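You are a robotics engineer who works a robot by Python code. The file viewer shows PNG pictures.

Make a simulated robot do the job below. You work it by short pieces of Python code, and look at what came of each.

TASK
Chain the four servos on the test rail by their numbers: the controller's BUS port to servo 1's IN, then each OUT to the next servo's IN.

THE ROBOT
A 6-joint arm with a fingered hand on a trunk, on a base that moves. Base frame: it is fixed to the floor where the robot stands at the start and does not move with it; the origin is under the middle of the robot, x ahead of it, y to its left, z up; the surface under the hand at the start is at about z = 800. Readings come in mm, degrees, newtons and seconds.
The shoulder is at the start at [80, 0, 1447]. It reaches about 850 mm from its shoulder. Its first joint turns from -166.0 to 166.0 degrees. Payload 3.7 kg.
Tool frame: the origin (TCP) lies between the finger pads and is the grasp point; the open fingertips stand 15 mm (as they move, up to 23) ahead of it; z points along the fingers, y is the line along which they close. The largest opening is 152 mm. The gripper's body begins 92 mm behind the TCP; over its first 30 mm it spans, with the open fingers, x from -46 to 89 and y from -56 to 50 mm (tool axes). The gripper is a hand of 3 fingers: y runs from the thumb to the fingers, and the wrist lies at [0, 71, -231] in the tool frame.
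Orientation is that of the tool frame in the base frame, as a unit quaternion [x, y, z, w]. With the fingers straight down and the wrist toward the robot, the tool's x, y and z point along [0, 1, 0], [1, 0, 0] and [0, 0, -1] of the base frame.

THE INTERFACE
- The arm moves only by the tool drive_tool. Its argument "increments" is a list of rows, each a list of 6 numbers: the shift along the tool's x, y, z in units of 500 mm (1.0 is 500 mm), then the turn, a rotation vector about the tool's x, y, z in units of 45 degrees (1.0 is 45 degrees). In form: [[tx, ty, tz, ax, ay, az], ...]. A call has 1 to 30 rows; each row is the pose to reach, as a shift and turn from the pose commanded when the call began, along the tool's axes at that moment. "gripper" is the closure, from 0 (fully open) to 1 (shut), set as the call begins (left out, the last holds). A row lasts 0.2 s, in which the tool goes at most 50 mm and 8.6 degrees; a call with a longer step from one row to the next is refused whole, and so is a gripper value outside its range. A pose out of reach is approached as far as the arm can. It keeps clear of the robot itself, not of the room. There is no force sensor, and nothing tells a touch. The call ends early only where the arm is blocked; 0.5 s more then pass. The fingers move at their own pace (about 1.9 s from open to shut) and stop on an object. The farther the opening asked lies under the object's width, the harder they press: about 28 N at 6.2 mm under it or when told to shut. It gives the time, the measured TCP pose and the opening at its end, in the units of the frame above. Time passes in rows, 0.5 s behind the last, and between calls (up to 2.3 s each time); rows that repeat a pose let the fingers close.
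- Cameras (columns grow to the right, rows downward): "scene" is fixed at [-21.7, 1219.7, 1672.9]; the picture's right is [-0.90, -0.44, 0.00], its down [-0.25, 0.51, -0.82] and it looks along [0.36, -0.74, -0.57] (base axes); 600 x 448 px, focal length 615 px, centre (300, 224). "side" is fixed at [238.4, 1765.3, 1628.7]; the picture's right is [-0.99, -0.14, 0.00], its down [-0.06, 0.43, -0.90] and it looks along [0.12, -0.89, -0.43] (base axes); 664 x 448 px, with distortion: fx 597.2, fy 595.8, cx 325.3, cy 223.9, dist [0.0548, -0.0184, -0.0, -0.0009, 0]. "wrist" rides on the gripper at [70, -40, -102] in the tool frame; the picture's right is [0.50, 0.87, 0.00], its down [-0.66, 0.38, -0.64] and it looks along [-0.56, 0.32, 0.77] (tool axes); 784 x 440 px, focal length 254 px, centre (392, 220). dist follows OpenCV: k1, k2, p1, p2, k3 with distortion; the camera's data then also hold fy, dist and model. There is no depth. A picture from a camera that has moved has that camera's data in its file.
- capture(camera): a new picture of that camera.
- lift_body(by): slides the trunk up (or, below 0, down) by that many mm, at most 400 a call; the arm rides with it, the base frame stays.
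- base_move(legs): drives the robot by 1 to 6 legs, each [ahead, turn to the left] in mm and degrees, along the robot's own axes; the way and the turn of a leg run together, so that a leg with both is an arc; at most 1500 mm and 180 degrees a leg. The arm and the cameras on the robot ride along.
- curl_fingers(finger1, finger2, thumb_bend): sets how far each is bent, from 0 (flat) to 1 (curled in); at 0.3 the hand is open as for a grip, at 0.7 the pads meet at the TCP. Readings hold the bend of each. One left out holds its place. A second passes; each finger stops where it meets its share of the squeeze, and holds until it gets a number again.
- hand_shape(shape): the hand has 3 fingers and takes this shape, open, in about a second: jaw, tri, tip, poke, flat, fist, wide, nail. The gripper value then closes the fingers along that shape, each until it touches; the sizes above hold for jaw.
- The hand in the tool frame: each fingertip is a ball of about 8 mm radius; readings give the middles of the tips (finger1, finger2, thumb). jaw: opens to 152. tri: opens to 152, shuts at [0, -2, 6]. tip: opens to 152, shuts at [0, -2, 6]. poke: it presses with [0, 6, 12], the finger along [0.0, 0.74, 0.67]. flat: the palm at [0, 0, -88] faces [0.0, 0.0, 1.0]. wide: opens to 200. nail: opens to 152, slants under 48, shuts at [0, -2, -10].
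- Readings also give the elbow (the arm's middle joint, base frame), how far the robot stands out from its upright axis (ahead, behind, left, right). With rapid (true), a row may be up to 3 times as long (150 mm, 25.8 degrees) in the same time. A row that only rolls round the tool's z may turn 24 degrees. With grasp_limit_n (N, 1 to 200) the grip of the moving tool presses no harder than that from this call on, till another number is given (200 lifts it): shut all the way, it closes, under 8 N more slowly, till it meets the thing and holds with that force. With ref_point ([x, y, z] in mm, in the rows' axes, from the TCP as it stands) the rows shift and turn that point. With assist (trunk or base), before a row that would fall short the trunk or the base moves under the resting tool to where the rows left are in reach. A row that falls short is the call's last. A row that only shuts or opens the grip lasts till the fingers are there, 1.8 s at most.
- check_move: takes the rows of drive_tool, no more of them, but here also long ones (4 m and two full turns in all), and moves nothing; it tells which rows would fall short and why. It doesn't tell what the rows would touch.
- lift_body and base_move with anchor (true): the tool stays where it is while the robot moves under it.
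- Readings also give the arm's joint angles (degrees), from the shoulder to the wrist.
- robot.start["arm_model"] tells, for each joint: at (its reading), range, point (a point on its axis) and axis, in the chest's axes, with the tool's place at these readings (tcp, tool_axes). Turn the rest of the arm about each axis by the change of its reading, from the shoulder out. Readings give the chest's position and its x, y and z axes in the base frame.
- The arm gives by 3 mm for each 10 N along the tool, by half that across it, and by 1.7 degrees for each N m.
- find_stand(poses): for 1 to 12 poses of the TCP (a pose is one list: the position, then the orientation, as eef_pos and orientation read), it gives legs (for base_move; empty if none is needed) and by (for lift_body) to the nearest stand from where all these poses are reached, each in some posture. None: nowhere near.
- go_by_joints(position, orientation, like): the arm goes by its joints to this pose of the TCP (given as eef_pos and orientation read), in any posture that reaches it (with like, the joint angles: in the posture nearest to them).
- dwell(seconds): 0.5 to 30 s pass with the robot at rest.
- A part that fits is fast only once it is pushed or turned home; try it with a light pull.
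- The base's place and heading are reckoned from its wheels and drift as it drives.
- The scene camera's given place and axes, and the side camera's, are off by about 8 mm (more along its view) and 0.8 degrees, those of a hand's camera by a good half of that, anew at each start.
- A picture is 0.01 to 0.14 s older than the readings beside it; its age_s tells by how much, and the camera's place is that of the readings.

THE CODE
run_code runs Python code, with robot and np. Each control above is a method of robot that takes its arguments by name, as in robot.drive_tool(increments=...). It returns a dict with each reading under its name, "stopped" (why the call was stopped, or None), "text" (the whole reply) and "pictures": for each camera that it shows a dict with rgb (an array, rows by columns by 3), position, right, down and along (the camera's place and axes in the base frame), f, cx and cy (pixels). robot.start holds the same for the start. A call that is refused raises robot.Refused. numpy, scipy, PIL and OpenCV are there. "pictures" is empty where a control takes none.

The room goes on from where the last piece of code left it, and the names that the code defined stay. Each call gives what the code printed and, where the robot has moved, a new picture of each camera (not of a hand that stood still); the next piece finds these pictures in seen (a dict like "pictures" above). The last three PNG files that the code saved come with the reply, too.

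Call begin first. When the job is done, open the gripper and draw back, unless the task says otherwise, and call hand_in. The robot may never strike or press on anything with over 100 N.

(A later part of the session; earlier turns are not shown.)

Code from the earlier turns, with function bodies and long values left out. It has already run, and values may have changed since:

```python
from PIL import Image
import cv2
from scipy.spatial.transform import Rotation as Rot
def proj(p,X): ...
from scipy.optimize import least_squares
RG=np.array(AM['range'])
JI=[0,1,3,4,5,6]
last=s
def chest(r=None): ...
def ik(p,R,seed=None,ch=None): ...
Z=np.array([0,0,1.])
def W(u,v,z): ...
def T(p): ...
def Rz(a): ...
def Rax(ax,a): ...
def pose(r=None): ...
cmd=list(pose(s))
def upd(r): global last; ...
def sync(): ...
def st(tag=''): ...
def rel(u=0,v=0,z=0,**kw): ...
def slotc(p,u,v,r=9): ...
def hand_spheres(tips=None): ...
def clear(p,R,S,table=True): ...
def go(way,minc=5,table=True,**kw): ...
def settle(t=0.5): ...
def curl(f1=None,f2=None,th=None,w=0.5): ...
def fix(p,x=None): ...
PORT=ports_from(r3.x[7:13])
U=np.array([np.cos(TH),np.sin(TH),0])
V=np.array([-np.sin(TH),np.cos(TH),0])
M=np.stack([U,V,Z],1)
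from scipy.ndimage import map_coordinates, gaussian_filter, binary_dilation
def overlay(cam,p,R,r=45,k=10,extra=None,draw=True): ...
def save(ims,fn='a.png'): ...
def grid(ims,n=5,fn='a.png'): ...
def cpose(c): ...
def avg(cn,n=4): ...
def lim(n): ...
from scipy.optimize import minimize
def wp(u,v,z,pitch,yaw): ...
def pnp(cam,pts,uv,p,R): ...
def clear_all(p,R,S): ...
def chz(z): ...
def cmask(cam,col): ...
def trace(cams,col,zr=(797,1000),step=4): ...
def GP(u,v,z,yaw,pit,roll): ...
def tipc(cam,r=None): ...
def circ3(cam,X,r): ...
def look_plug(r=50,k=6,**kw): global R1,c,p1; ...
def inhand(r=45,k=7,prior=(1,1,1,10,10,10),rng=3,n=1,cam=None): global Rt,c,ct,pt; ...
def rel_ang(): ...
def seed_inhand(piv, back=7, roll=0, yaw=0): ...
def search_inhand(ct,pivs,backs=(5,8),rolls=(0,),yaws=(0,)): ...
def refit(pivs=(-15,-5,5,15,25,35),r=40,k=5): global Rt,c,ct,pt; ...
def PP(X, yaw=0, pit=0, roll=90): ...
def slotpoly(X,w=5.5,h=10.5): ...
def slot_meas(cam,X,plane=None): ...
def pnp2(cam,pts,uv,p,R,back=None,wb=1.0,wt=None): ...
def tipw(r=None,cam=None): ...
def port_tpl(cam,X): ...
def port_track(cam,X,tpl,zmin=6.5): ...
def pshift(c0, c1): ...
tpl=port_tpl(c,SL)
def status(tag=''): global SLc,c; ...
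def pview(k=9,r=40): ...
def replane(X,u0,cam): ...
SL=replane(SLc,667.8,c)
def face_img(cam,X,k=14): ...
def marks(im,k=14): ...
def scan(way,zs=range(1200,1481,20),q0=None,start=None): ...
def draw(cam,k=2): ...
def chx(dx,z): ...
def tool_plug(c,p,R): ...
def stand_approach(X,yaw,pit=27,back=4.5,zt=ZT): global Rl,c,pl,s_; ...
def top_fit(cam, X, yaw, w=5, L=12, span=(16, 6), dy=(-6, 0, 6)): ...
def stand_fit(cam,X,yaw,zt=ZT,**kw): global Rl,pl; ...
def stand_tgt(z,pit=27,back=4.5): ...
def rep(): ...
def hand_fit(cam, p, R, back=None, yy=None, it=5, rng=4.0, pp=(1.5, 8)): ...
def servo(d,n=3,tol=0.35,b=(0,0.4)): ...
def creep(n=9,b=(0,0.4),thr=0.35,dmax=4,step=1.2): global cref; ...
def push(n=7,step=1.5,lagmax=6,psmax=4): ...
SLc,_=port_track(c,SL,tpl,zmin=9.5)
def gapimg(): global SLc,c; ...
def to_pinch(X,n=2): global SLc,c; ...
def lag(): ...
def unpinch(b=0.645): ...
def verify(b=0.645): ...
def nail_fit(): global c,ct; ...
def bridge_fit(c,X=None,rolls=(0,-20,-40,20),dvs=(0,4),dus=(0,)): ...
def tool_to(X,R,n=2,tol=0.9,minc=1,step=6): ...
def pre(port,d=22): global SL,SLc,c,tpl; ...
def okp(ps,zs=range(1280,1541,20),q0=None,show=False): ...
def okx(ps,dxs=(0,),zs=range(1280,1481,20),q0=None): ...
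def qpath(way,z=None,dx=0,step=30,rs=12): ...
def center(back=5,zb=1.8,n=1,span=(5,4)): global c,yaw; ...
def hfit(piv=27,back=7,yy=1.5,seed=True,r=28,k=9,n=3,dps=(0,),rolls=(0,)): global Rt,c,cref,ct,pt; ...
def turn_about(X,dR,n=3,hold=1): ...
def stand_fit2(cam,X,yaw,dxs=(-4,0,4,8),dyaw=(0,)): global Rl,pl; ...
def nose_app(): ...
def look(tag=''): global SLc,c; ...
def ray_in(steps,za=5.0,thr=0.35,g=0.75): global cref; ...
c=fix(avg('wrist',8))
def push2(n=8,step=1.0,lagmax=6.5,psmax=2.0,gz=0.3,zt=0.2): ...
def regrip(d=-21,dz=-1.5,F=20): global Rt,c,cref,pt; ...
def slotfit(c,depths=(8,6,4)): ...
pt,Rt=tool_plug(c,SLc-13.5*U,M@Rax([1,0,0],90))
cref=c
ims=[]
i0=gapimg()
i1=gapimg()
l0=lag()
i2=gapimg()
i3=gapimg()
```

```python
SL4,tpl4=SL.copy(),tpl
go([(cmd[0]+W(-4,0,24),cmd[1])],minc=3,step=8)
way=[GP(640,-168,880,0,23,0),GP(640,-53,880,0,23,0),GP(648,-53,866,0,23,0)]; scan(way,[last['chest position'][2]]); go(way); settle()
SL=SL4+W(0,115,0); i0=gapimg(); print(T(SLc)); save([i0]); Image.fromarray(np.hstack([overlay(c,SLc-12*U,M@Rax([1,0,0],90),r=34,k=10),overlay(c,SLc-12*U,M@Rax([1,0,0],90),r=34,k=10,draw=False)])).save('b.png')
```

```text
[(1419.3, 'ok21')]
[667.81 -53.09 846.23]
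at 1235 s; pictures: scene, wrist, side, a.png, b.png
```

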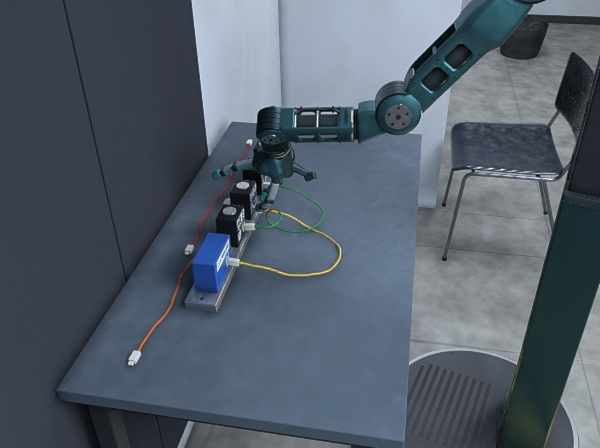

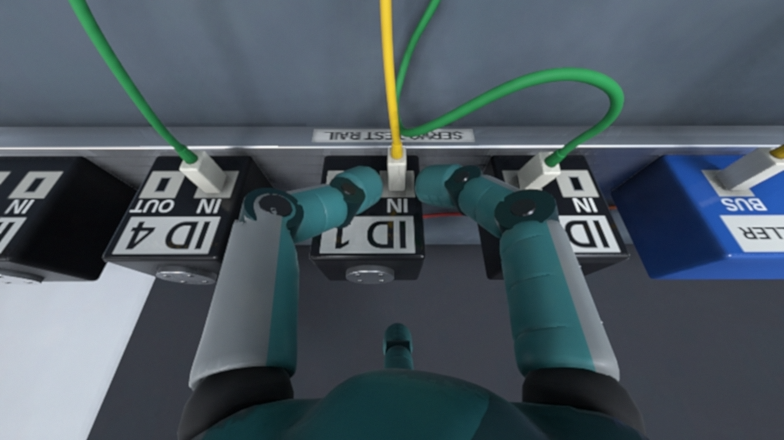

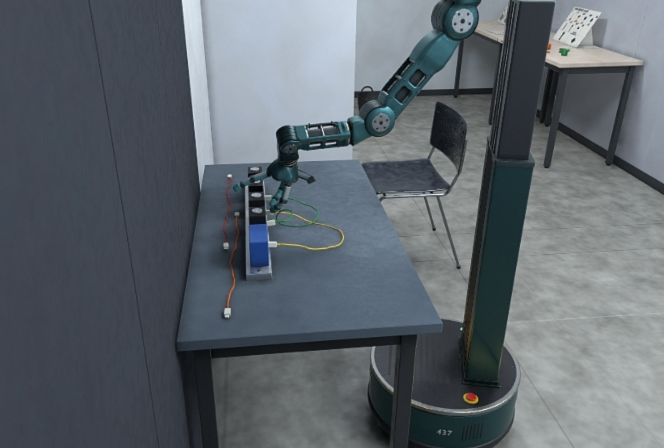

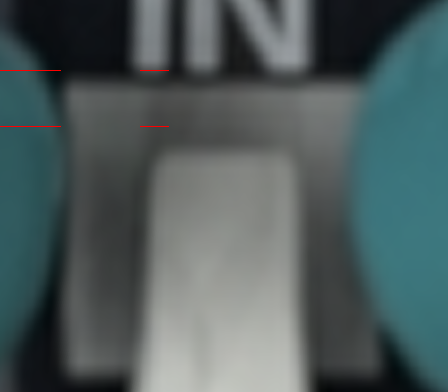

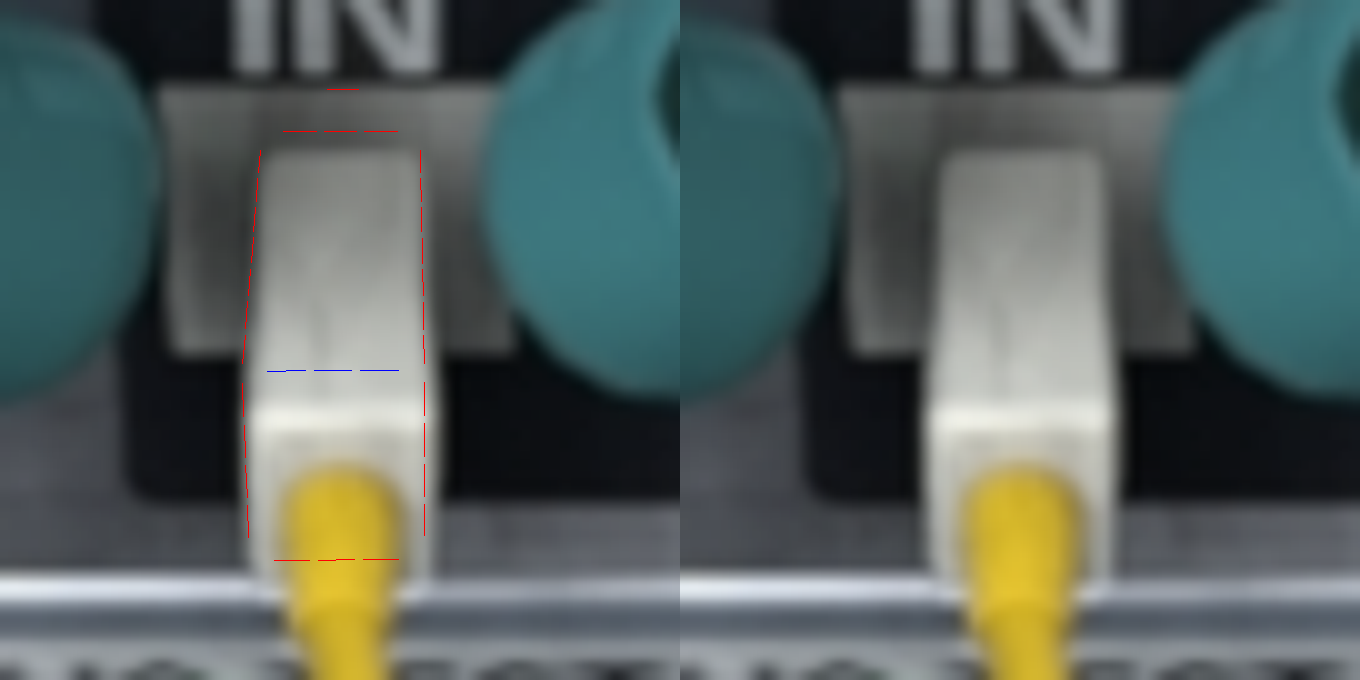

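```python
def edge_z():
    g=face_img(c,SLc,k=14).astype(float).mean(2); pr=gaussian_filter(g[:,int(13*14):int(19*14)].mean(1),2); d=np.gradient(pr); z=16-np.arange(len(pr))/14
    m=(z>2.5)&(z<8.3); return round(z[m][np.argmax(d[m])],2)
def home(steps=((1.2,0,0.6),(1.2,0,0.6),(1.0,0,0.6),(1.0,0,0.4),(0.8,0,0.2)),d=-18.5,dz=-1.5,lagmax=6):
    global pt,Rt,cref
    to_pinch(W(d,0,dz)); ims=[gapimg()]; print('edge',edge_z())
    curl(0.664,None,0.664,w=0); lim(8); curl(0.70,None,0.684,w=0); rel(2.5,hold=1); lim(20); curl(0.78,None,0.686); ims.append(gapimg()); print(last['opening'],lag(),'edge',edge_z())
    pt,Rt=tool_plug(c,SLc-13*U,M@Rax([1,0,0],90)); cref=c
    for s in steps:
        rel(*s,hold=2); e,ap,sl,ps,im=look(str(s)); ims.append(im); ez=edge_z(); print('   edge',ez,last['opening']); L=(lag()[0]+T(cpose(c)[0]-cmd[0])[0])/2
        if np.linalg.norm(ps)>3 or L<-lagmax or (ez>6.8 and L<-4): break
    return ims
go([GP(648,-53,848,0,23,0)],minc=3,step=6); ims=home(); grid(ims,4)
```

```text
to_pinch [ 1.9  1.3 -3.6] 0.18
to_pinch [ 0.6  0.  -0.9] 0.19
edge 5.36
bend [0.66, 0.05, 0.67] tips [[13.9, 8.1, 6.0], [-98.5, 56.3, -11.3], [0.3, -16.3, 7.4]]
bend [0.66, 0.05, 0.68] tips [[12.5, 6.9, 8.5], [-98.5, 56.3, -11.3], [0.2, -13.1, 5.6]]
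bend [0.68, 0.05, 0.67] tips [[9.4, 5.0, 7.9], [-98.5, 56.3, -11.3], [0.1, -13.9, 6.2]]
6.5 [-1.9 -1.6  0.2] edge 5.71
(1.2, 0, 0.6) tip [ 7.6  0.2 -0.2] app [0.05 8.37] lag [-2.3 -1.1 -0.1] ps [ 0.08 -0.26]
   edge 5.79 6.6
(1.2, 0, 0.6) tip [ 8.   0.  -0.3] app [-0.14  8.42] lag [-3.1 -0.1 -1. ] ps [ 0.35 -0.95]
   edge 5.79 6.7
(1.0, 0, 0.6) tip [ 8.  -0.3  0.3] app [-0.39  9.1 ] lag [-3.8 -2.2 -0.8] ps [ 0.56 -0.43]
   edge 6.07 6.7
(1.0, 0, 0.4) tip [ 8.9 -0.4  0.9] app [-0.59 10.14] lag [-3.9 -0.8 -0. ] ps [ 0.51 -1.13]
   edge 6.36 6.9
(0.8, 0, 0.2) tip [11.8 -0.4  2.6] app [-0.65 13.19] lag [-1.1 -0.5  1. ] ps [ 0.75 -4.26]
   edge 6.93 6.2
at 1248 s; pictures: scene, wrist, side, a.png
```

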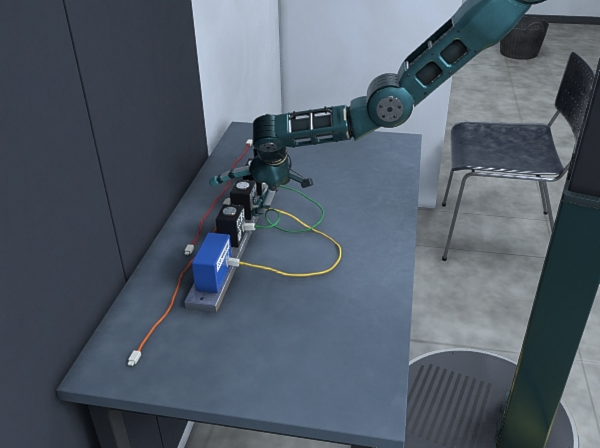

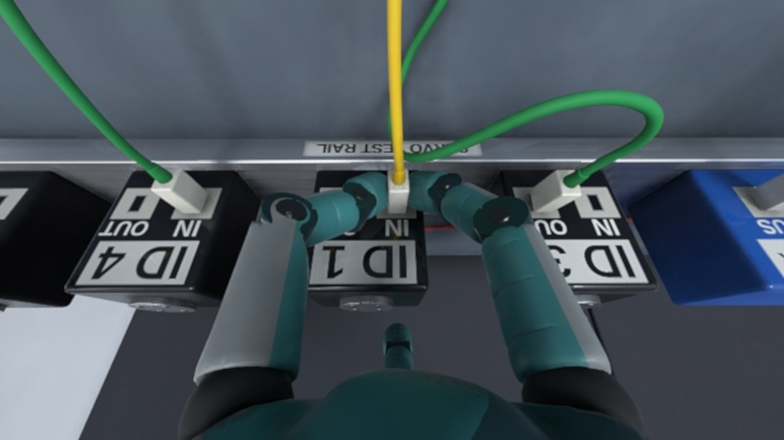

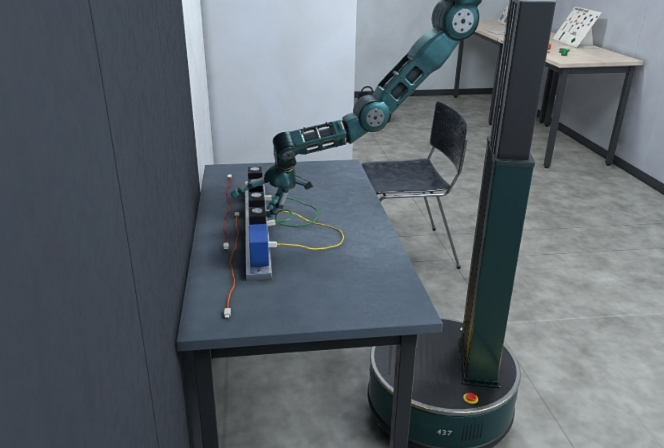

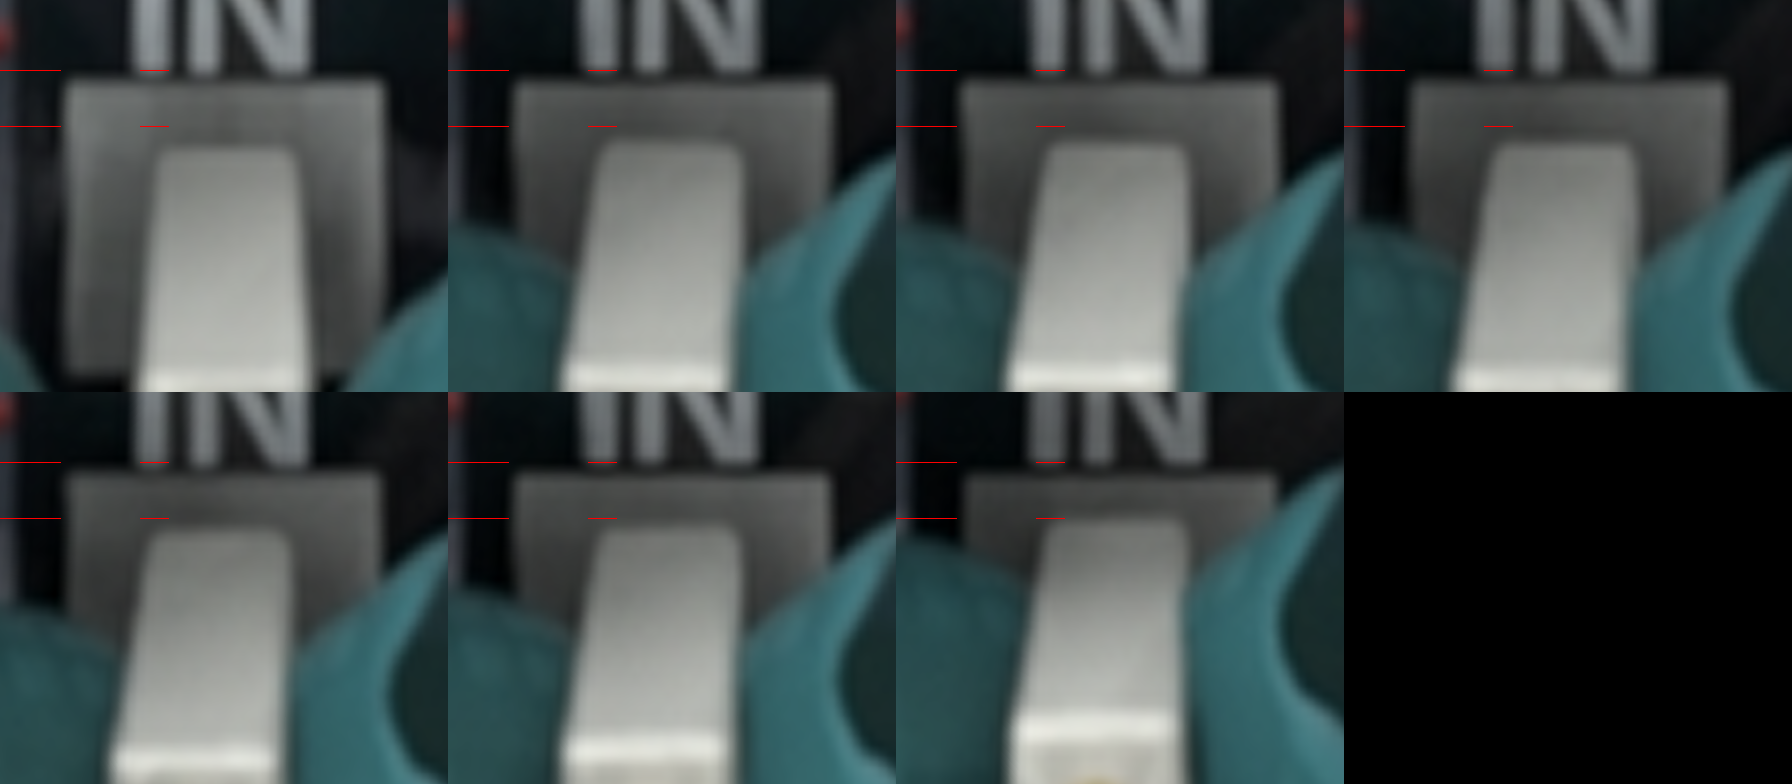

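```python
rel(-0.8,hold=1); unpinch(); i0=gapimg(); print('edge',edge_z())
go([(cmd[0]+W(-6,0,24),cmd[1])],minc=3,step=8); i1=gapimg(); print('edge',edge_z())
way=[GP(638,-53,895,0,25,0),GP(638,160,895,0,25,0),GP(648,160,866,0,25,0)]; scan(way,range(1380,1481,20)); save([i0,i1])
S=hand_spheres(); print([clear(*w,S,True) for w in way])
```

```text
bend [0.66, 0.05, 0.66] tips [[12.2, 8.7, 9.0], [-98.5, 56.3, -11.3], [-0.8, -15.9, 5.7]]
bend [0.64, 0.05, 0.64] tips [[16.6, 9.5, 5.9], [-98.5, 56.3, -11.3], [-0.2, -18.8, 5.8]]
edge 6.64
edge 6.5
[(1380, 'ok7'), (1400, 'ok0'), (1420, 8), (1440, 15), (1460, 24), (1480, 33)]
[(22.14314005511119, 's1'), (22.149531334273433, 'ctl'), (12.149531334273547, 'ctl')]
at 1253 s; pictures: scene, wrist, side, a.png
```

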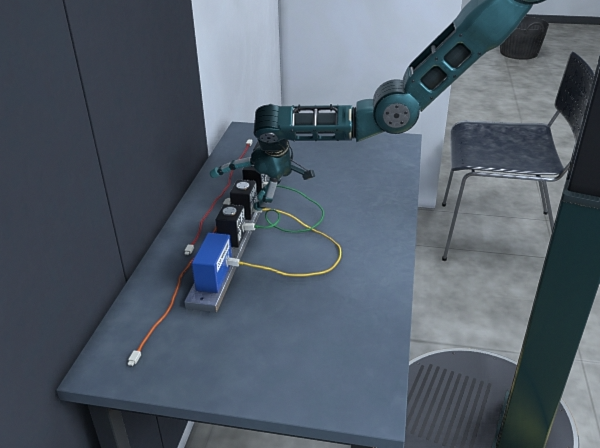

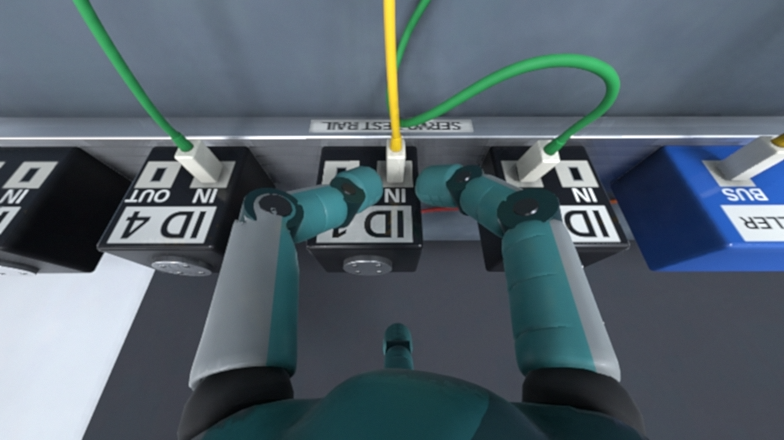

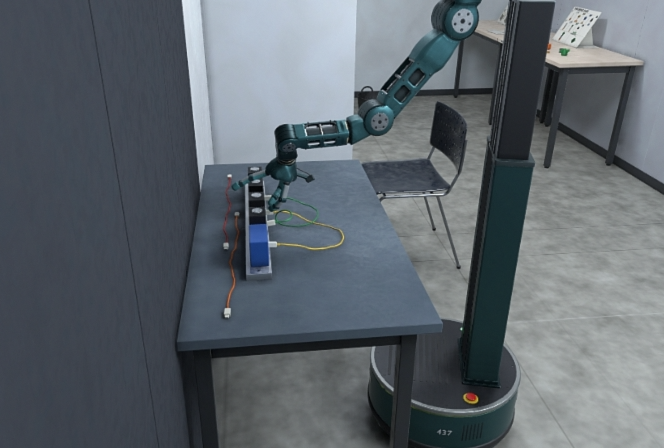

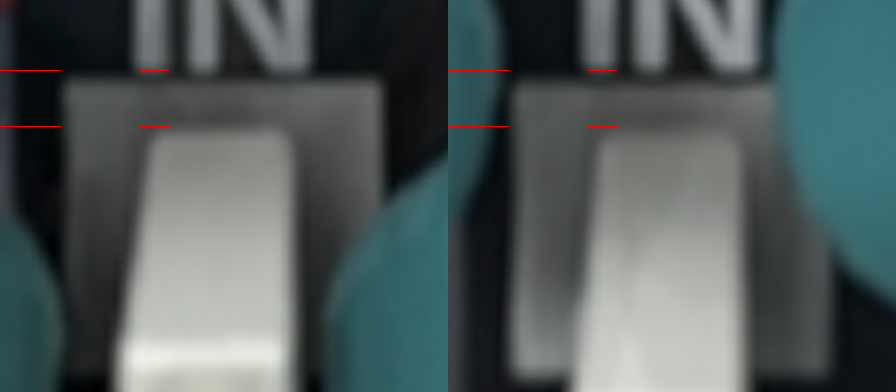

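```python
go([GP(600,-53,915,0,25,0)]); settle()
def chb(x,y,h,z):
    cc,CC=chest(); bx,by,bh=last['robot x, y, heading']; Rr=Rz(h-bh); o=Rr@(cc-np.array([bx,by,0]))+np.array([x,y,0]); o[2]=z; return o,Rr@CC
def okb(ps,bases,zs=range(1200,1481,40),q0=None,show=False):
    for b in bases:
        out=[]
        for z in zs:
            ch=chb(*b,z); mg=99; worst=0; q=np.array(last['joint angles'] if q0 is None else q0,float)
            for j,(p,R) in enumerate(ps):
                for k in range(3 if j==0 else 1): q,e=ik(p,R,q,ch)
                worst=max(worst,e); mg=min(mg,np.min(np.minimum(q[JI]-RG[JI,0],RG[JI,1]-q[JI])))
                if show: print('   ',z,T(p).round(0),q.round(0),round(e,1))
            out.append((z,round(worst) if worst>0.5 else f'ok{mg:.0f}'))
        print(b,out)
print(W(0,0,0),U,last['robot x, y, heading'])
okb([wp(758,444,845,0,90),wp(758,444,803,0,90)],[(113,0,0),(180,0,0),(180,0,30),(150,100,30),(180,100,30),(200,150,30),(150,150,30)],range(1120,1401,40),q0=[30,30,0,60,-30,-60,-120])
```

```text
[0. 0. 0.] [0.96 0.27 0.  ] [50.5, 1.4, 0.1]
(113, 0, 0) [(1120, 96), (1160, 101), (1200, 108), (1240, 117), (1280, 129), (1320, 142), (1360, 157), (1400, 174)]
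(180, 0, 0) [(1120, 76), (1160, 81), (1200, 88), (1240, 96), (1280, 107), (1320, 120), (1360, 135), (1400, 151)]
(180, 0, 30) [(1120, 54), (1160, 59), (1200, 66), (1240, 75), (1280, 85), (1320, 98), (1360, 113), (1400, 130)]
(150, 100, 30) [(1120, 7), (1160, 11), (1200, 18), (1240, 26), (1280, 37), (1320, 49), (1360, 64), (1400, 81)]
(180, 100, 30) [(1120, 'ok10'), (1160, 1), (1200, 8), (1240, 16), (1280, 27), (1320, 39), (1360, 54), (1400, 71)]
(200, 150, 30) [(1120, 'ok9'), (1160, 'ok13'), (1200, 'ok18'), (1240, 'ok24'), (1280, 'ok16'), (1320, 5), (1360, 20), (1400, 37)]
(150, 150, 30) [(1120, 'ok17'), (1160, 'ok22'), (1200, 'ok19'), (1240, 'ok2'), (1280, 10), (1320, 22), (1360, 37), (1400, 54)]
at 1254 s; pictures: scene, wrist, side
```

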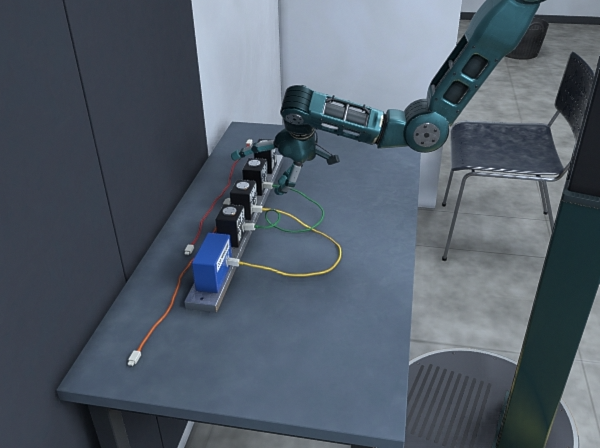

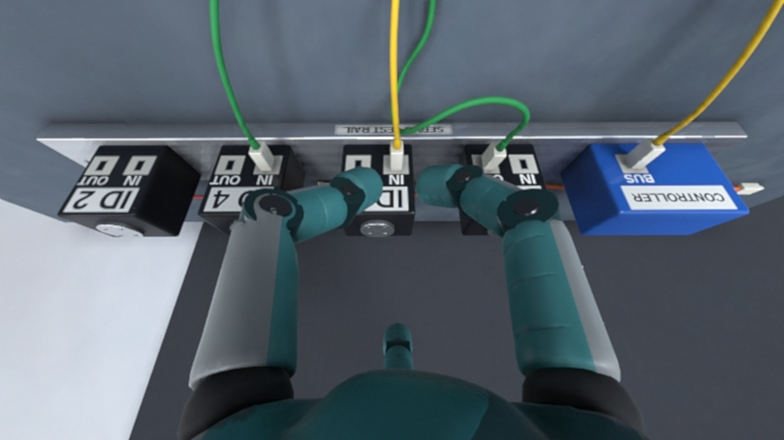

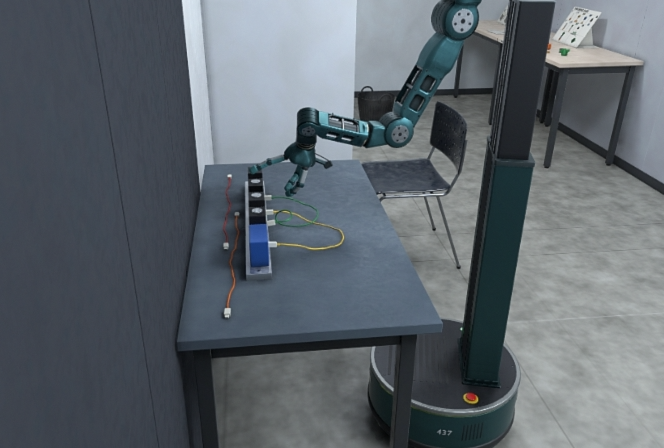

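```python
def B_(u,v,h): p=W(u,v,0); return (round(p[0]),round(p[1]),round(h+15.7))
print(T(np.r_[last['robot x, y, heading'][:2],0]))
bs=[B_(180,150,20),B_(200,150,30),B_(200,120,30),B_(210,100,30),B_(180,180,30)]
okb([wp(758,444,845,0,90),wp(758,444,803,0,90)],bs,range(1160,1401,40),q0=[30,30,0,60,-30,-60,-120])
print('bus'); okb([GP(638,160,895,0,25,0),GP(650,160,843,0,25,0)],bs[:3]+[(113,0,0),(50,0,0)],range(1240,1481,40))
print('lift'); hi=[wp(758,444,900,0,90),wp(750,370,1020,15,75),wp(745,260,1180,35,50),wp(745,100,1300,55,25),wp(745,-100,1370,70,0),wp(740,-120,1500,80,0),wp(560,-250,1500,80,-20)]
okb(hi,bs[1:2],[1280,1479],q0=[30,30,0,60,-30,-60,-120],show=True)
```

```text
[ 49.02 -12.2    0.  ]
(133, 193, 36) [(1160, 'ok18'), (1200, 'ok23'), (1240, 'ok28'), (1280, 'ok16'), (1320, 5), (1360, 20), (1400, 37)]
(152, 198, 46) [(1160, 'ok15'), (1200, 'ok20'), (1240, 'ok26'), (1280, 'ok29'), (1320, 'ok14'), (1360, 9), (1400, 26)]
(160, 169, 46) [(1160, 'ok17'), (1200, 'ok22'), (1240, 'ok28'), (1280, 'ok16'), (1320, 5), (1360, 20), (1400, 37)]
(175, 153, 46) [(1160, 'ok17'), (1200, 'ok21'), (1240, 'ok26'), (1280, 'ok12'), (1320, 8), (1360, 22), (1400, 39)]
(125, 222, 46) [(1160, 'ok17'), (1200, 'ok22'), (1240, 'ok28'), (1280, 'ok29'), (1320, 'ok14'), (1360, 9), (1400, 26)]
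bus
(133, 193, 36) [(1240, 60), (1280, 42), (1320, 24), (1360, 5), (1400, 'ok5'), (1440, 'ok12'), (1480, 'ok19')]
(152, 198, 46) [(1240, 59), (1280, 41), (1320, 23), (1360, 4), (1400, 'ok5'), (1440, 'ok12'), (1480, 'ok17')]
(160, 169, 46) [(1240, 66), (1280, 48), (1320, 30), (1360, 12), (1400, 'ok3'), (1440, 'ok10'), (1480, 'ok17')]
(113, 0, 0) [(1240, 80), (1280, 62), (1320, 41), (1360, 18), (1400, 'ok2'), (1440, 1), (1480, 20)]
(50, 0, 0) [(1240, 51), (1280, 30), (1320, 7), (1360, 'ok5'), (1400, 11), (1440, 27), (1480, 46)]
lift
    1280 [758. 454. 896.] [  -4.   45.    0.   67.  -36.  -92. -123.] 0.0
    1280 [ 753.  380. 1019.] [   7.   45.    0.   97.  -29. -115. -126.] 0.4
    1280 [ 752.  268. 1182.] [  23.   46.    0.  122.  -21. -115. -113.] 84.3
    1280 [ 753.  104. 1306.] [  57.   55.    0.  124.   13. -115.  -87.] 89.2
    1280 [ 752. -100. 1378.] [  72.   70.    0.  108.    3. -115.  -79.] 36.8
    1280 [ 746. -120. 1509.] [  76.   89.    0.   92.    9. -115.  -72.] 17.8
    1280 [ 565. -252. 1509.] [ 104.   87.    0.   98.   21. -115.  -70.] 34.8
    1479 [758. 454. 896.] [ -4.  46.   0.  20. -45. -53. -91.] 17.9
    1479 [ 753.  380. 1019.] [   7.   29.    0.   80.  -26.  -86. -110.] 0.0
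    1479 [ 752.  268. 1182.] [  25.   29.    0.  117.  -17. -112. -105.] 0.0
    1479 [ 753.  104. 1306.] [  50.   32.    0.  131.   -5. -115.  -91.] 14.4
    1479 [ 752. -100. 1378.] [  70.   42.    0.  122.   -3. -108.  -79.] 0.0
    1479 [ 746. -120. 1509.] [  75.   57.    0.  119.    5. -113.  -73.] 0.0
    1479 [ 565. -252. 1509.] [ 101.   55.    0.  126.   14. -115.  -72.] 9.5
(152, 198, 46) [(1280, 89), (1479, 18)]
at 1254 s; pictures: none, as the robot has not moved
```

```python
go([GP(560,-90,925,0,25,0)]); upd(robot.lift_body(by=1475-last['chest position'][2])); settle(); sync(); st()
def goto_base(x,y,h,back=False,**kw):
    bx,by,bh=last['robot x, y, heading']; d=np.array([x-bx,y-by]); a=np.degrees(np.arctan2(d[1],d[0])); L=np.linalg.norm(d)
    if back: a=(a+360)%360-180; L=-L
    legs=[[0,float(a-bh)],[float(L),0],[0,float(h-a)]]; legs=[l for l in legs if abs(l[0])+abs(l[1])>0.3]; print(legs)
    r=upd(robot.base_move(legs=legs,**kw)); print(r['stopped']); settle(); sync(); print(last['robot x, y, heading']); st()
goto_base(152,198,46)
```

```text
 t 1257.2 T [564.16 -92.52 994.3 ] err [0. 0. 0.] rerr [0. 0. 0.] open 18.6 q [ -15.9   14.     0.    97.7  -35.2 -106.2  -63.8] chest [51.1, 0.3, 1477.8]
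[[0, 62.59374701737084], [221.25507903774775, 0], [0, -16.69374701737084]]
None
[145.6, 204.1, 47.3]
 t 1263.6 T [603.42 482.41 993.  ] err [0. 0. 0.] rerr [0. 0. 0.] open 19.2 q [ -16.    13.8    0.    97.8  -35.2 -106.1  -63.7] chest [145.6, 204.2, 1476.4]
at 1264 s; pictures: scene, wrist, side
```

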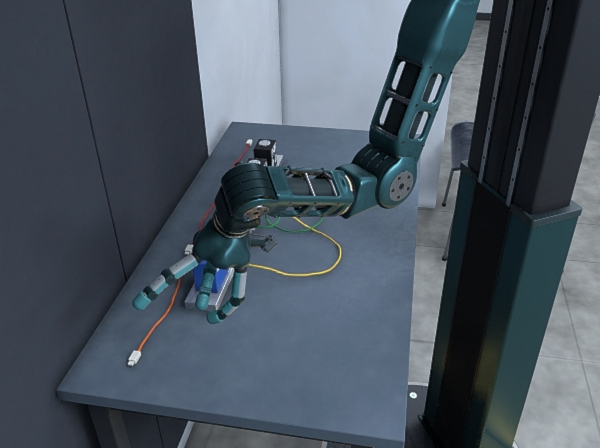

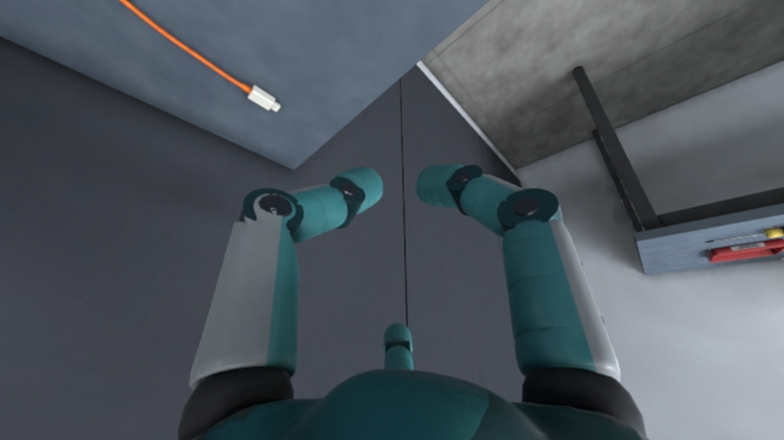

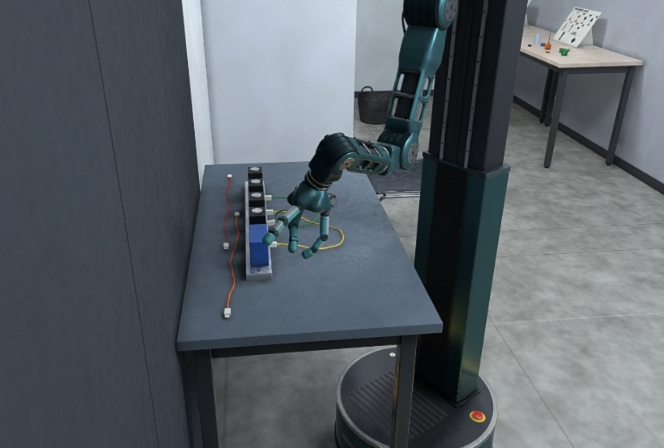

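```python
way=[GP(580,300,975,25,25,0),GP(560,60,930,0,22,0)]; scan(way,[1476]); go(way); settle(); c1=fix(avg('wrist',2))
FREE=['3in','1out','4out','2in','2out']
def drawports(cam):
    im=cv2.resize(cam['rgb'],None,fx=2,fy=2,interpolation=cv2.INTER_CUBIC)
    for k in PORT:
        cv2.polylines(im,[np.round(proj(cam,slotpoly(PORT[k]+1.3*U))*2).astype(np.int32)],True,(255,0,255),1)
    return im[::-1,::-1]
Image.fromarray(drawports(c1)).save('a.png')
```

```text
[(1476, 'ok5')]
at 1268 s; pictures: scene, wrist, side, a.png
```

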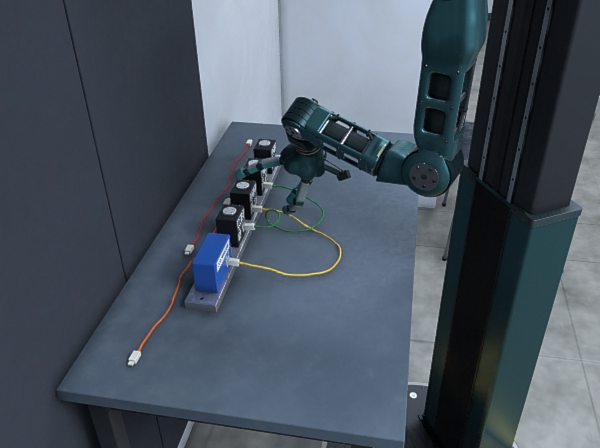

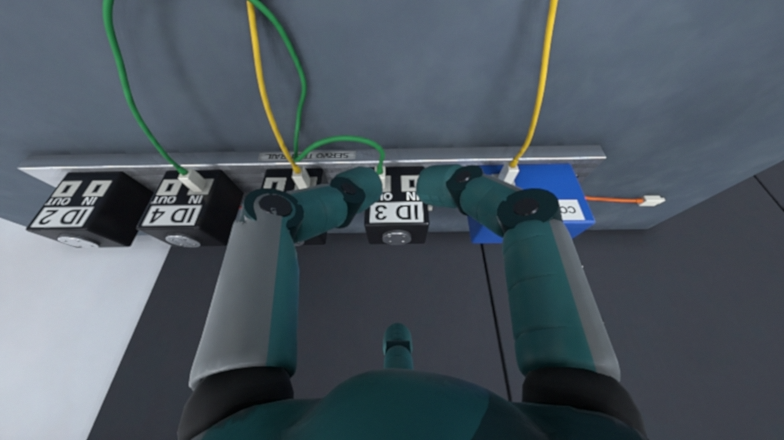

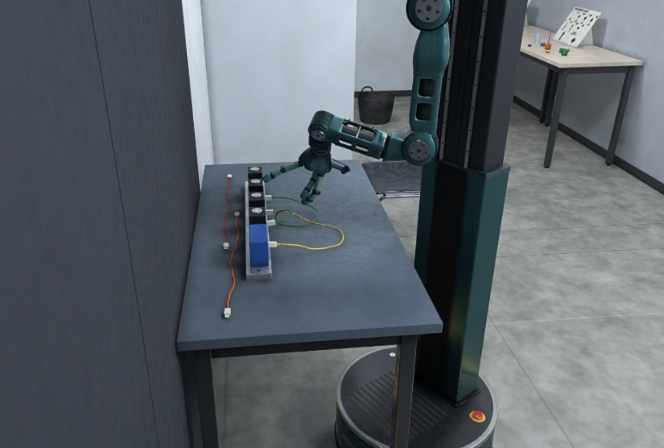

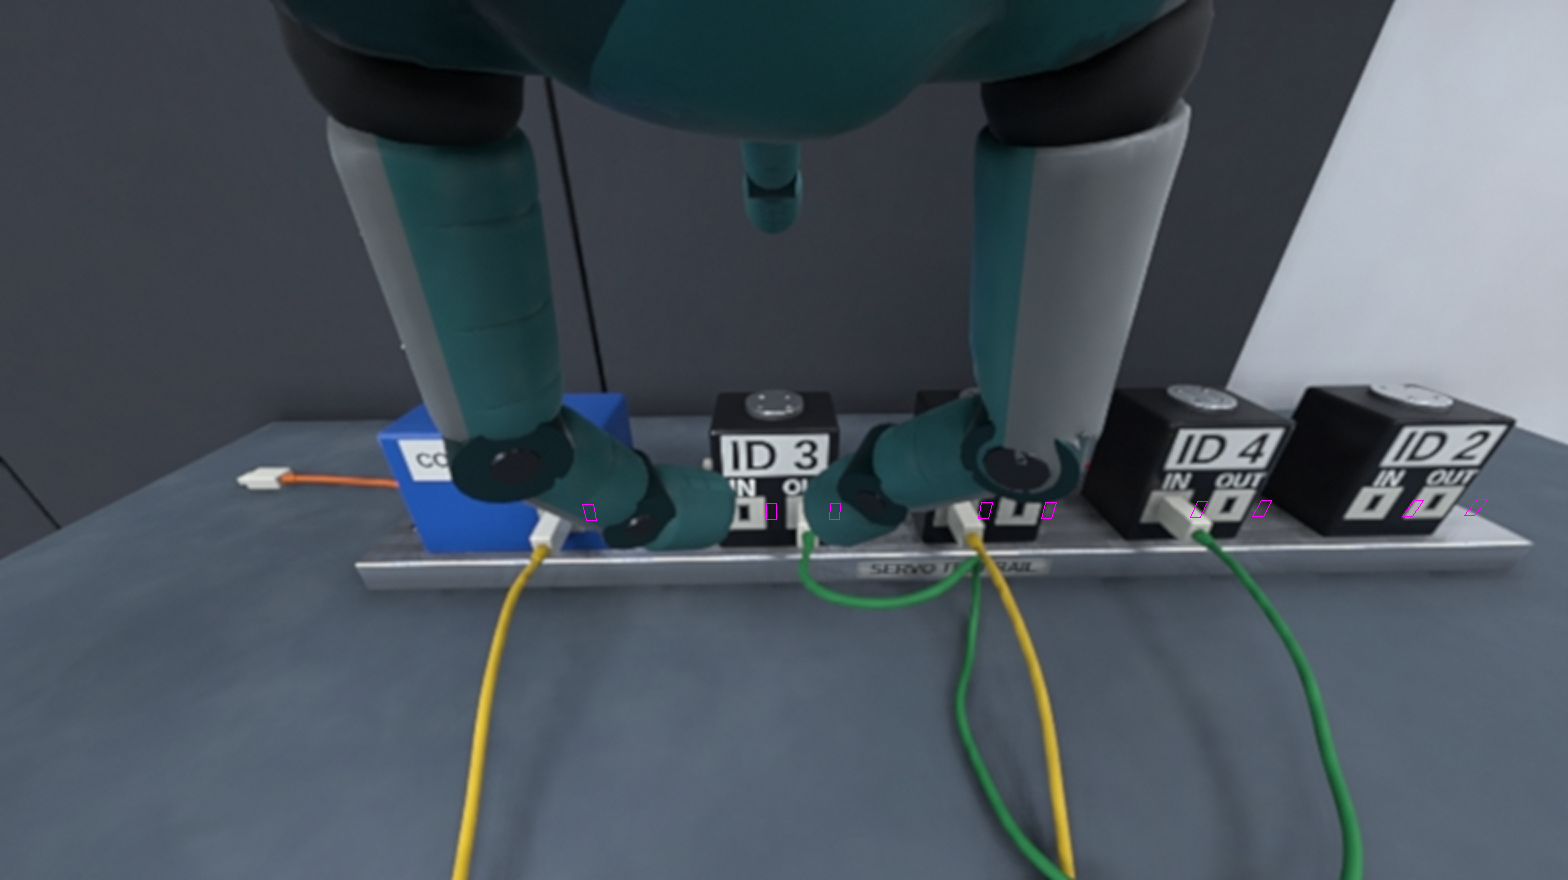

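```python
COR=[np.eye(3),np.zeros(3)]
def xf_pic(p,Rc,t):
    q=dict(p); q['position']=Rc@np.array(p['position'])+t
    for k in ('right','down','along'): q[k]=Rc@np.array(p[k])
    return q
def xf_read(r,Rc,t):
    r=dict(r); th=np.degrees(np.arctan2(Rc[1,0],Rc[0,0]))
    for k in ('eef_pos','elbow','chest position'):
        if k in r: r[k]=(Rc@np.array(r[k],float)+t).round(2).tolist()
    if 'orientation' in r: r['orientation']=Rot.from_matrix(Rc@Rot.from_quat(r['orientation']).as_matrix()).as_quat().tolist()
    if 'chest axes' in r: r['chest axes']=(np.array(r['chest axes'])@Rc.T).tolist()
    if 'robot x, y, heading' in r:
        x,y,h=r['robot x, y, heading']; b=Rc@np.array([x,y,0.])+t; r['robot x, y, heading']=[round(float(b[0]),1),round(float(b[1]),1),round(float(h+th),2)]
    return r
def upd(r):
    global last
    last=xf_read(r,*COR)
    if r.get('stopped'): print('STOPPED',r['stopped'])
    return last
def cap(c='wrist'):
    r=robot.capture(camera=c); p=r['pictures'][c]
    if c=='wrist': p=xf_pic(p,*COR)
    p['pose']=pose(); return p
def dxf(x):
    c0=W(668,-100,0); Rc=Rz(x[2]); return Rc,c0-Rc@c0+W(x[0],x[1],0)
def loc_fit(cams,ports,rng=(24,24,3),verbose=True):
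    gs=[gaussian_filter(cm['rgb'].astype(float).min(2),0.6) for cm in cams]
    ring=np.array([(7,0),(-7,0),(0,8),(0,-8),(7,6),(-7,6),(7,-6),(-7,-6)]); inn=np.array([(0,0),(0,2.5),(0,-2.5)]); out=np.array([(15,0),(-15,0),(0,-14)])
    off=np.vstack([ring,inn,out]); Pp=np.array([[PORT[k]+1.3*U+a*V+b*Z for a,b in off] for k in ports]).reshape(-1,3)
    def sc(x,each=False):
        Rc,t=dxf(x); o=[]
        for cm,g in zip(cams,gs):
            uv=proj(cm,(Pp-t)@Rc)-.5; s=map_coordinates(g,[uv[:,1],uv[:,0]],order=1,mode='constant').reshape(len(ports),-1)
            o.append(np.clip(np.percentile(s[:,:8],25,axis=1)-np.maximum(s[:,8:11].mean(1),np.median(s[:,11:],axis=1)),0,None))
        return np.array(o) if each else -np.sum(o)
    x0=min(((a,b,h) for a in np.arange(-rng[0],rng[0]+.1,3) for b in np.arange(-rng[1],rng[1]+.1,2) for h in np.arange(-rng[2],rng[2]+.01,0.75)),key=sc)
    x=minimize(sc,np.array(x0,float),method='Nelder-Mead',options=dict(initial_simplex=np.vstack([x0,np.array(x0)+np.diag([2,1,.4])]))).x
    E=sc(x,True); Rc,t=dxf(x); obs=[]
    for i,cm in enumerate(cams):
        for j,k in enumerate(ports):
            if E[i,j]>25:
                u,v=proj(cm,(PORT[k]+1.3*U-t)@Rc)[0]; obs.append((cm,k,np.array(slotc(cm,u,v,r=8))))
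    def f(x):
        Rc,t=dxf(x); return np.concatenate([proj(cm,(PORT[k]+1.3*U+x[3]*Z-t)@Rc)[0]-uv for cm,k,uv in obs]+[[x[3]*1.0]])
    r=least_squares(f,np.r_[x,0],loss='soft_l1')
    if verbose: print('coarse',x.round(1),'fine',r.x.round(2),[k for _,k,_ in obs],r.fun.round(1))
    return r.x
def apply_cor(x):
    global last
    Rc,t=dxf(x); COR[0],COR[1]=Rc@COR[0],Rc@COR[1]+t; last=xf_read(last,Rc,t); cmd[0],cmd[1]=Rc@cmd[0]+t,Rc@cmd[1]; print('base',last['robot x, y, heading'])
go([GP(570,-30,950,-10,18,0)]); settle(); c2=fix(avg('wrist',2)); go([GP(590,90,905,0,25,0)]); settle(); c3=fix(avg('wrist',2))
x=loc_fit([c1,c2,c3],FREE); apply_cor(x); c=fix(cap()); Image.fromarray(drawports(c)).save('a.png')
```

```text
coarse [ -3.  -14.5  -1. ] fine [ -3.3  -14.97  -0.93  -0.29] ['3in', '1out', '4out', '2in', '2out', '3in', '2in', '2out', '1out', '4out', '2in'] [-0.1  0.2  1.7 -3.3  0.4  0.1  0.4  0.   0.3  0.  -0.1  0.6  1.   0.4  1.1  0.4 -0.9  0.2 -1.  -0.1 -1.4 -0.3 -0.3]
base [148.5, 197.3, 46.37]
at 1272 s; pictures: scene, wrist, side, a.png
```

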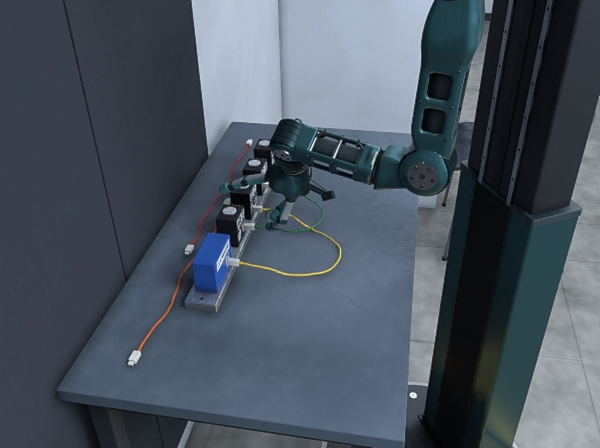

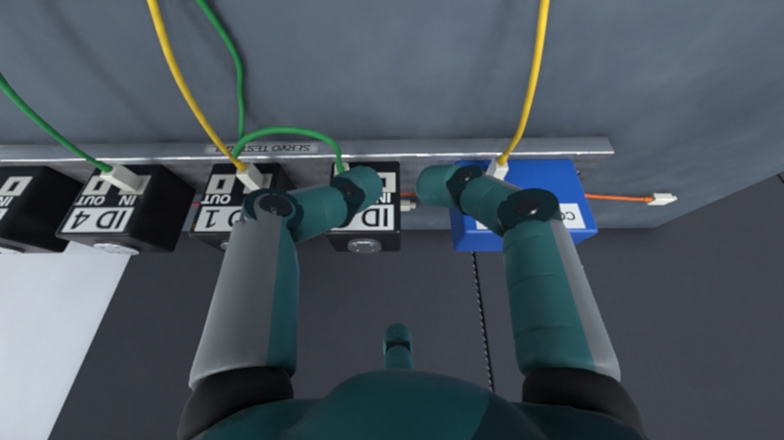

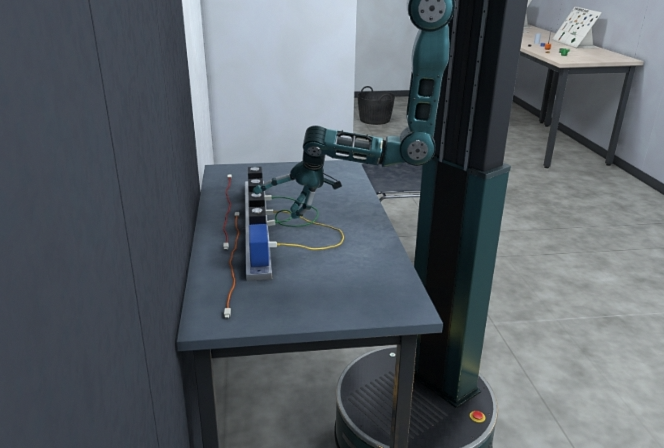

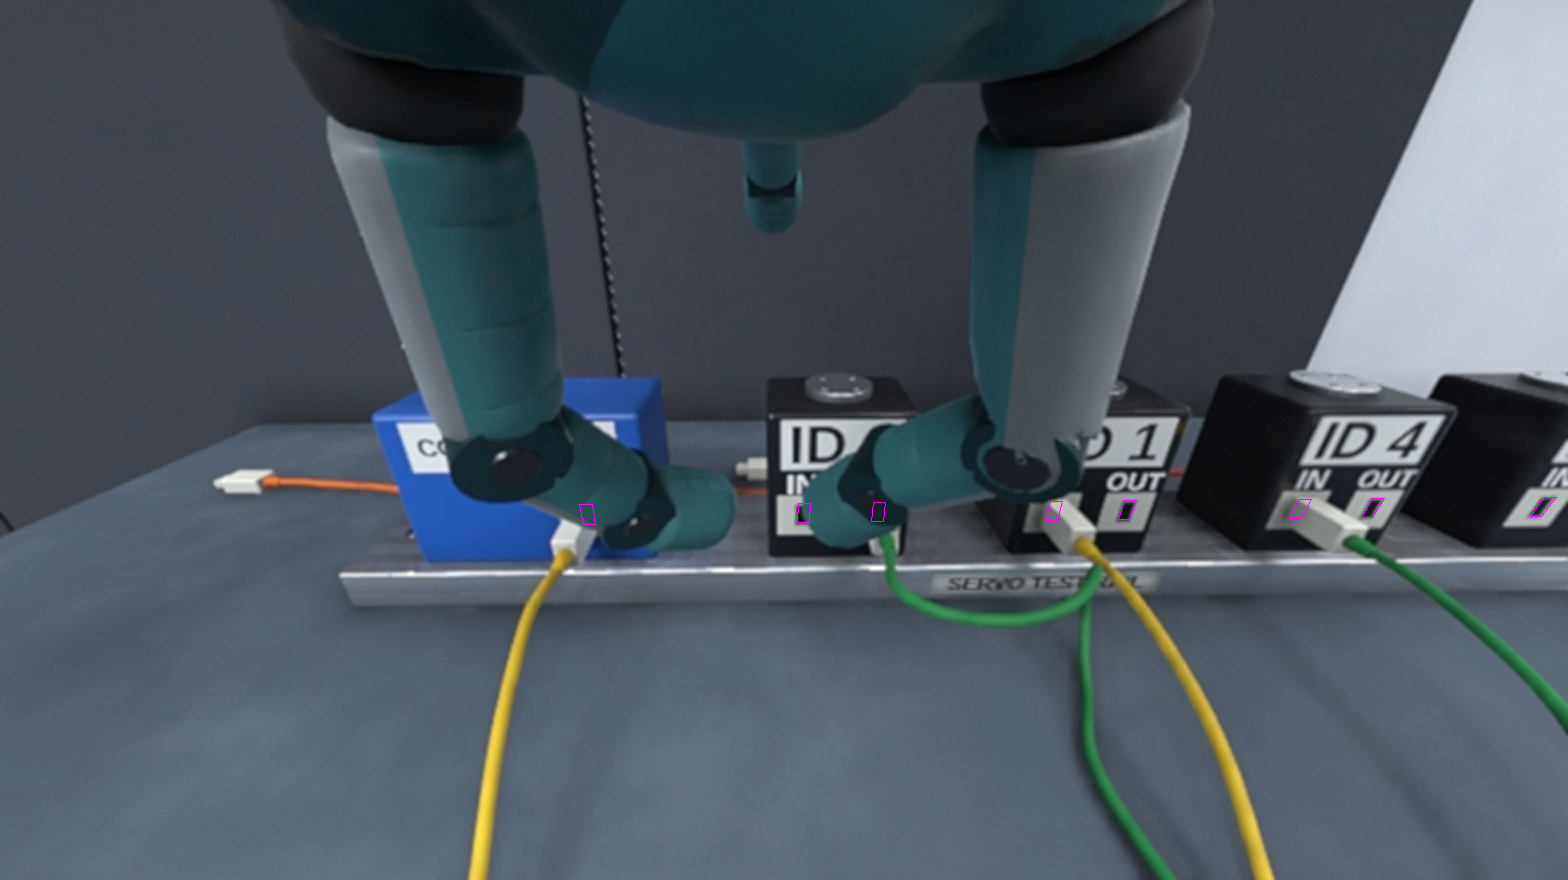

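```python
go([GP(630,160,890,0,25,0),GP(646,160,858,0,25,0)],minc=4); settle(); c=fix(avg('wrist',3))
def bezel_centre(c,X):
    g=gaussian_filter(face_img(c,X,k=14).astype(float).min(2),2); k=14
    top=np.gradient(g[:,int(7*k):int(25*k)].mean(1)); zz=16-np.arange(len(top))/k; m=(zz>7.8)&(zz<13); zt=zz[m][np.argmax(top[m])]
    row=np.gradient(g[int((16-zt+1)*k):int((16-zt+3)*k)].mean(0)); vv=16-np.arange(len(row))/k
    l=vv[vv>7][np.argmax(row[vv>7])]; r=vv[vv<-7][np.argmin(row[vv<-7])]; print('bezel',l,r,zt); return X+V*(l+r)/2+Z*(zt-10.3)
SL=PORT['bus']+1.3*U; i0=marks(face_img(c,SL)); SL=bezel_centre(c,SL); SLc=SL; tpl=port_tpl(c,SL); print(T(SL),edge_z()); save([i0,marks(face_img(c,SL))])
```

```text
bezel 13.071428571428571 -9.785714285714285 9.785714285714285
[667.8  161.91 844.52] 6.0
at 1275 s; pictures: scene, wrist, side, a.png
```

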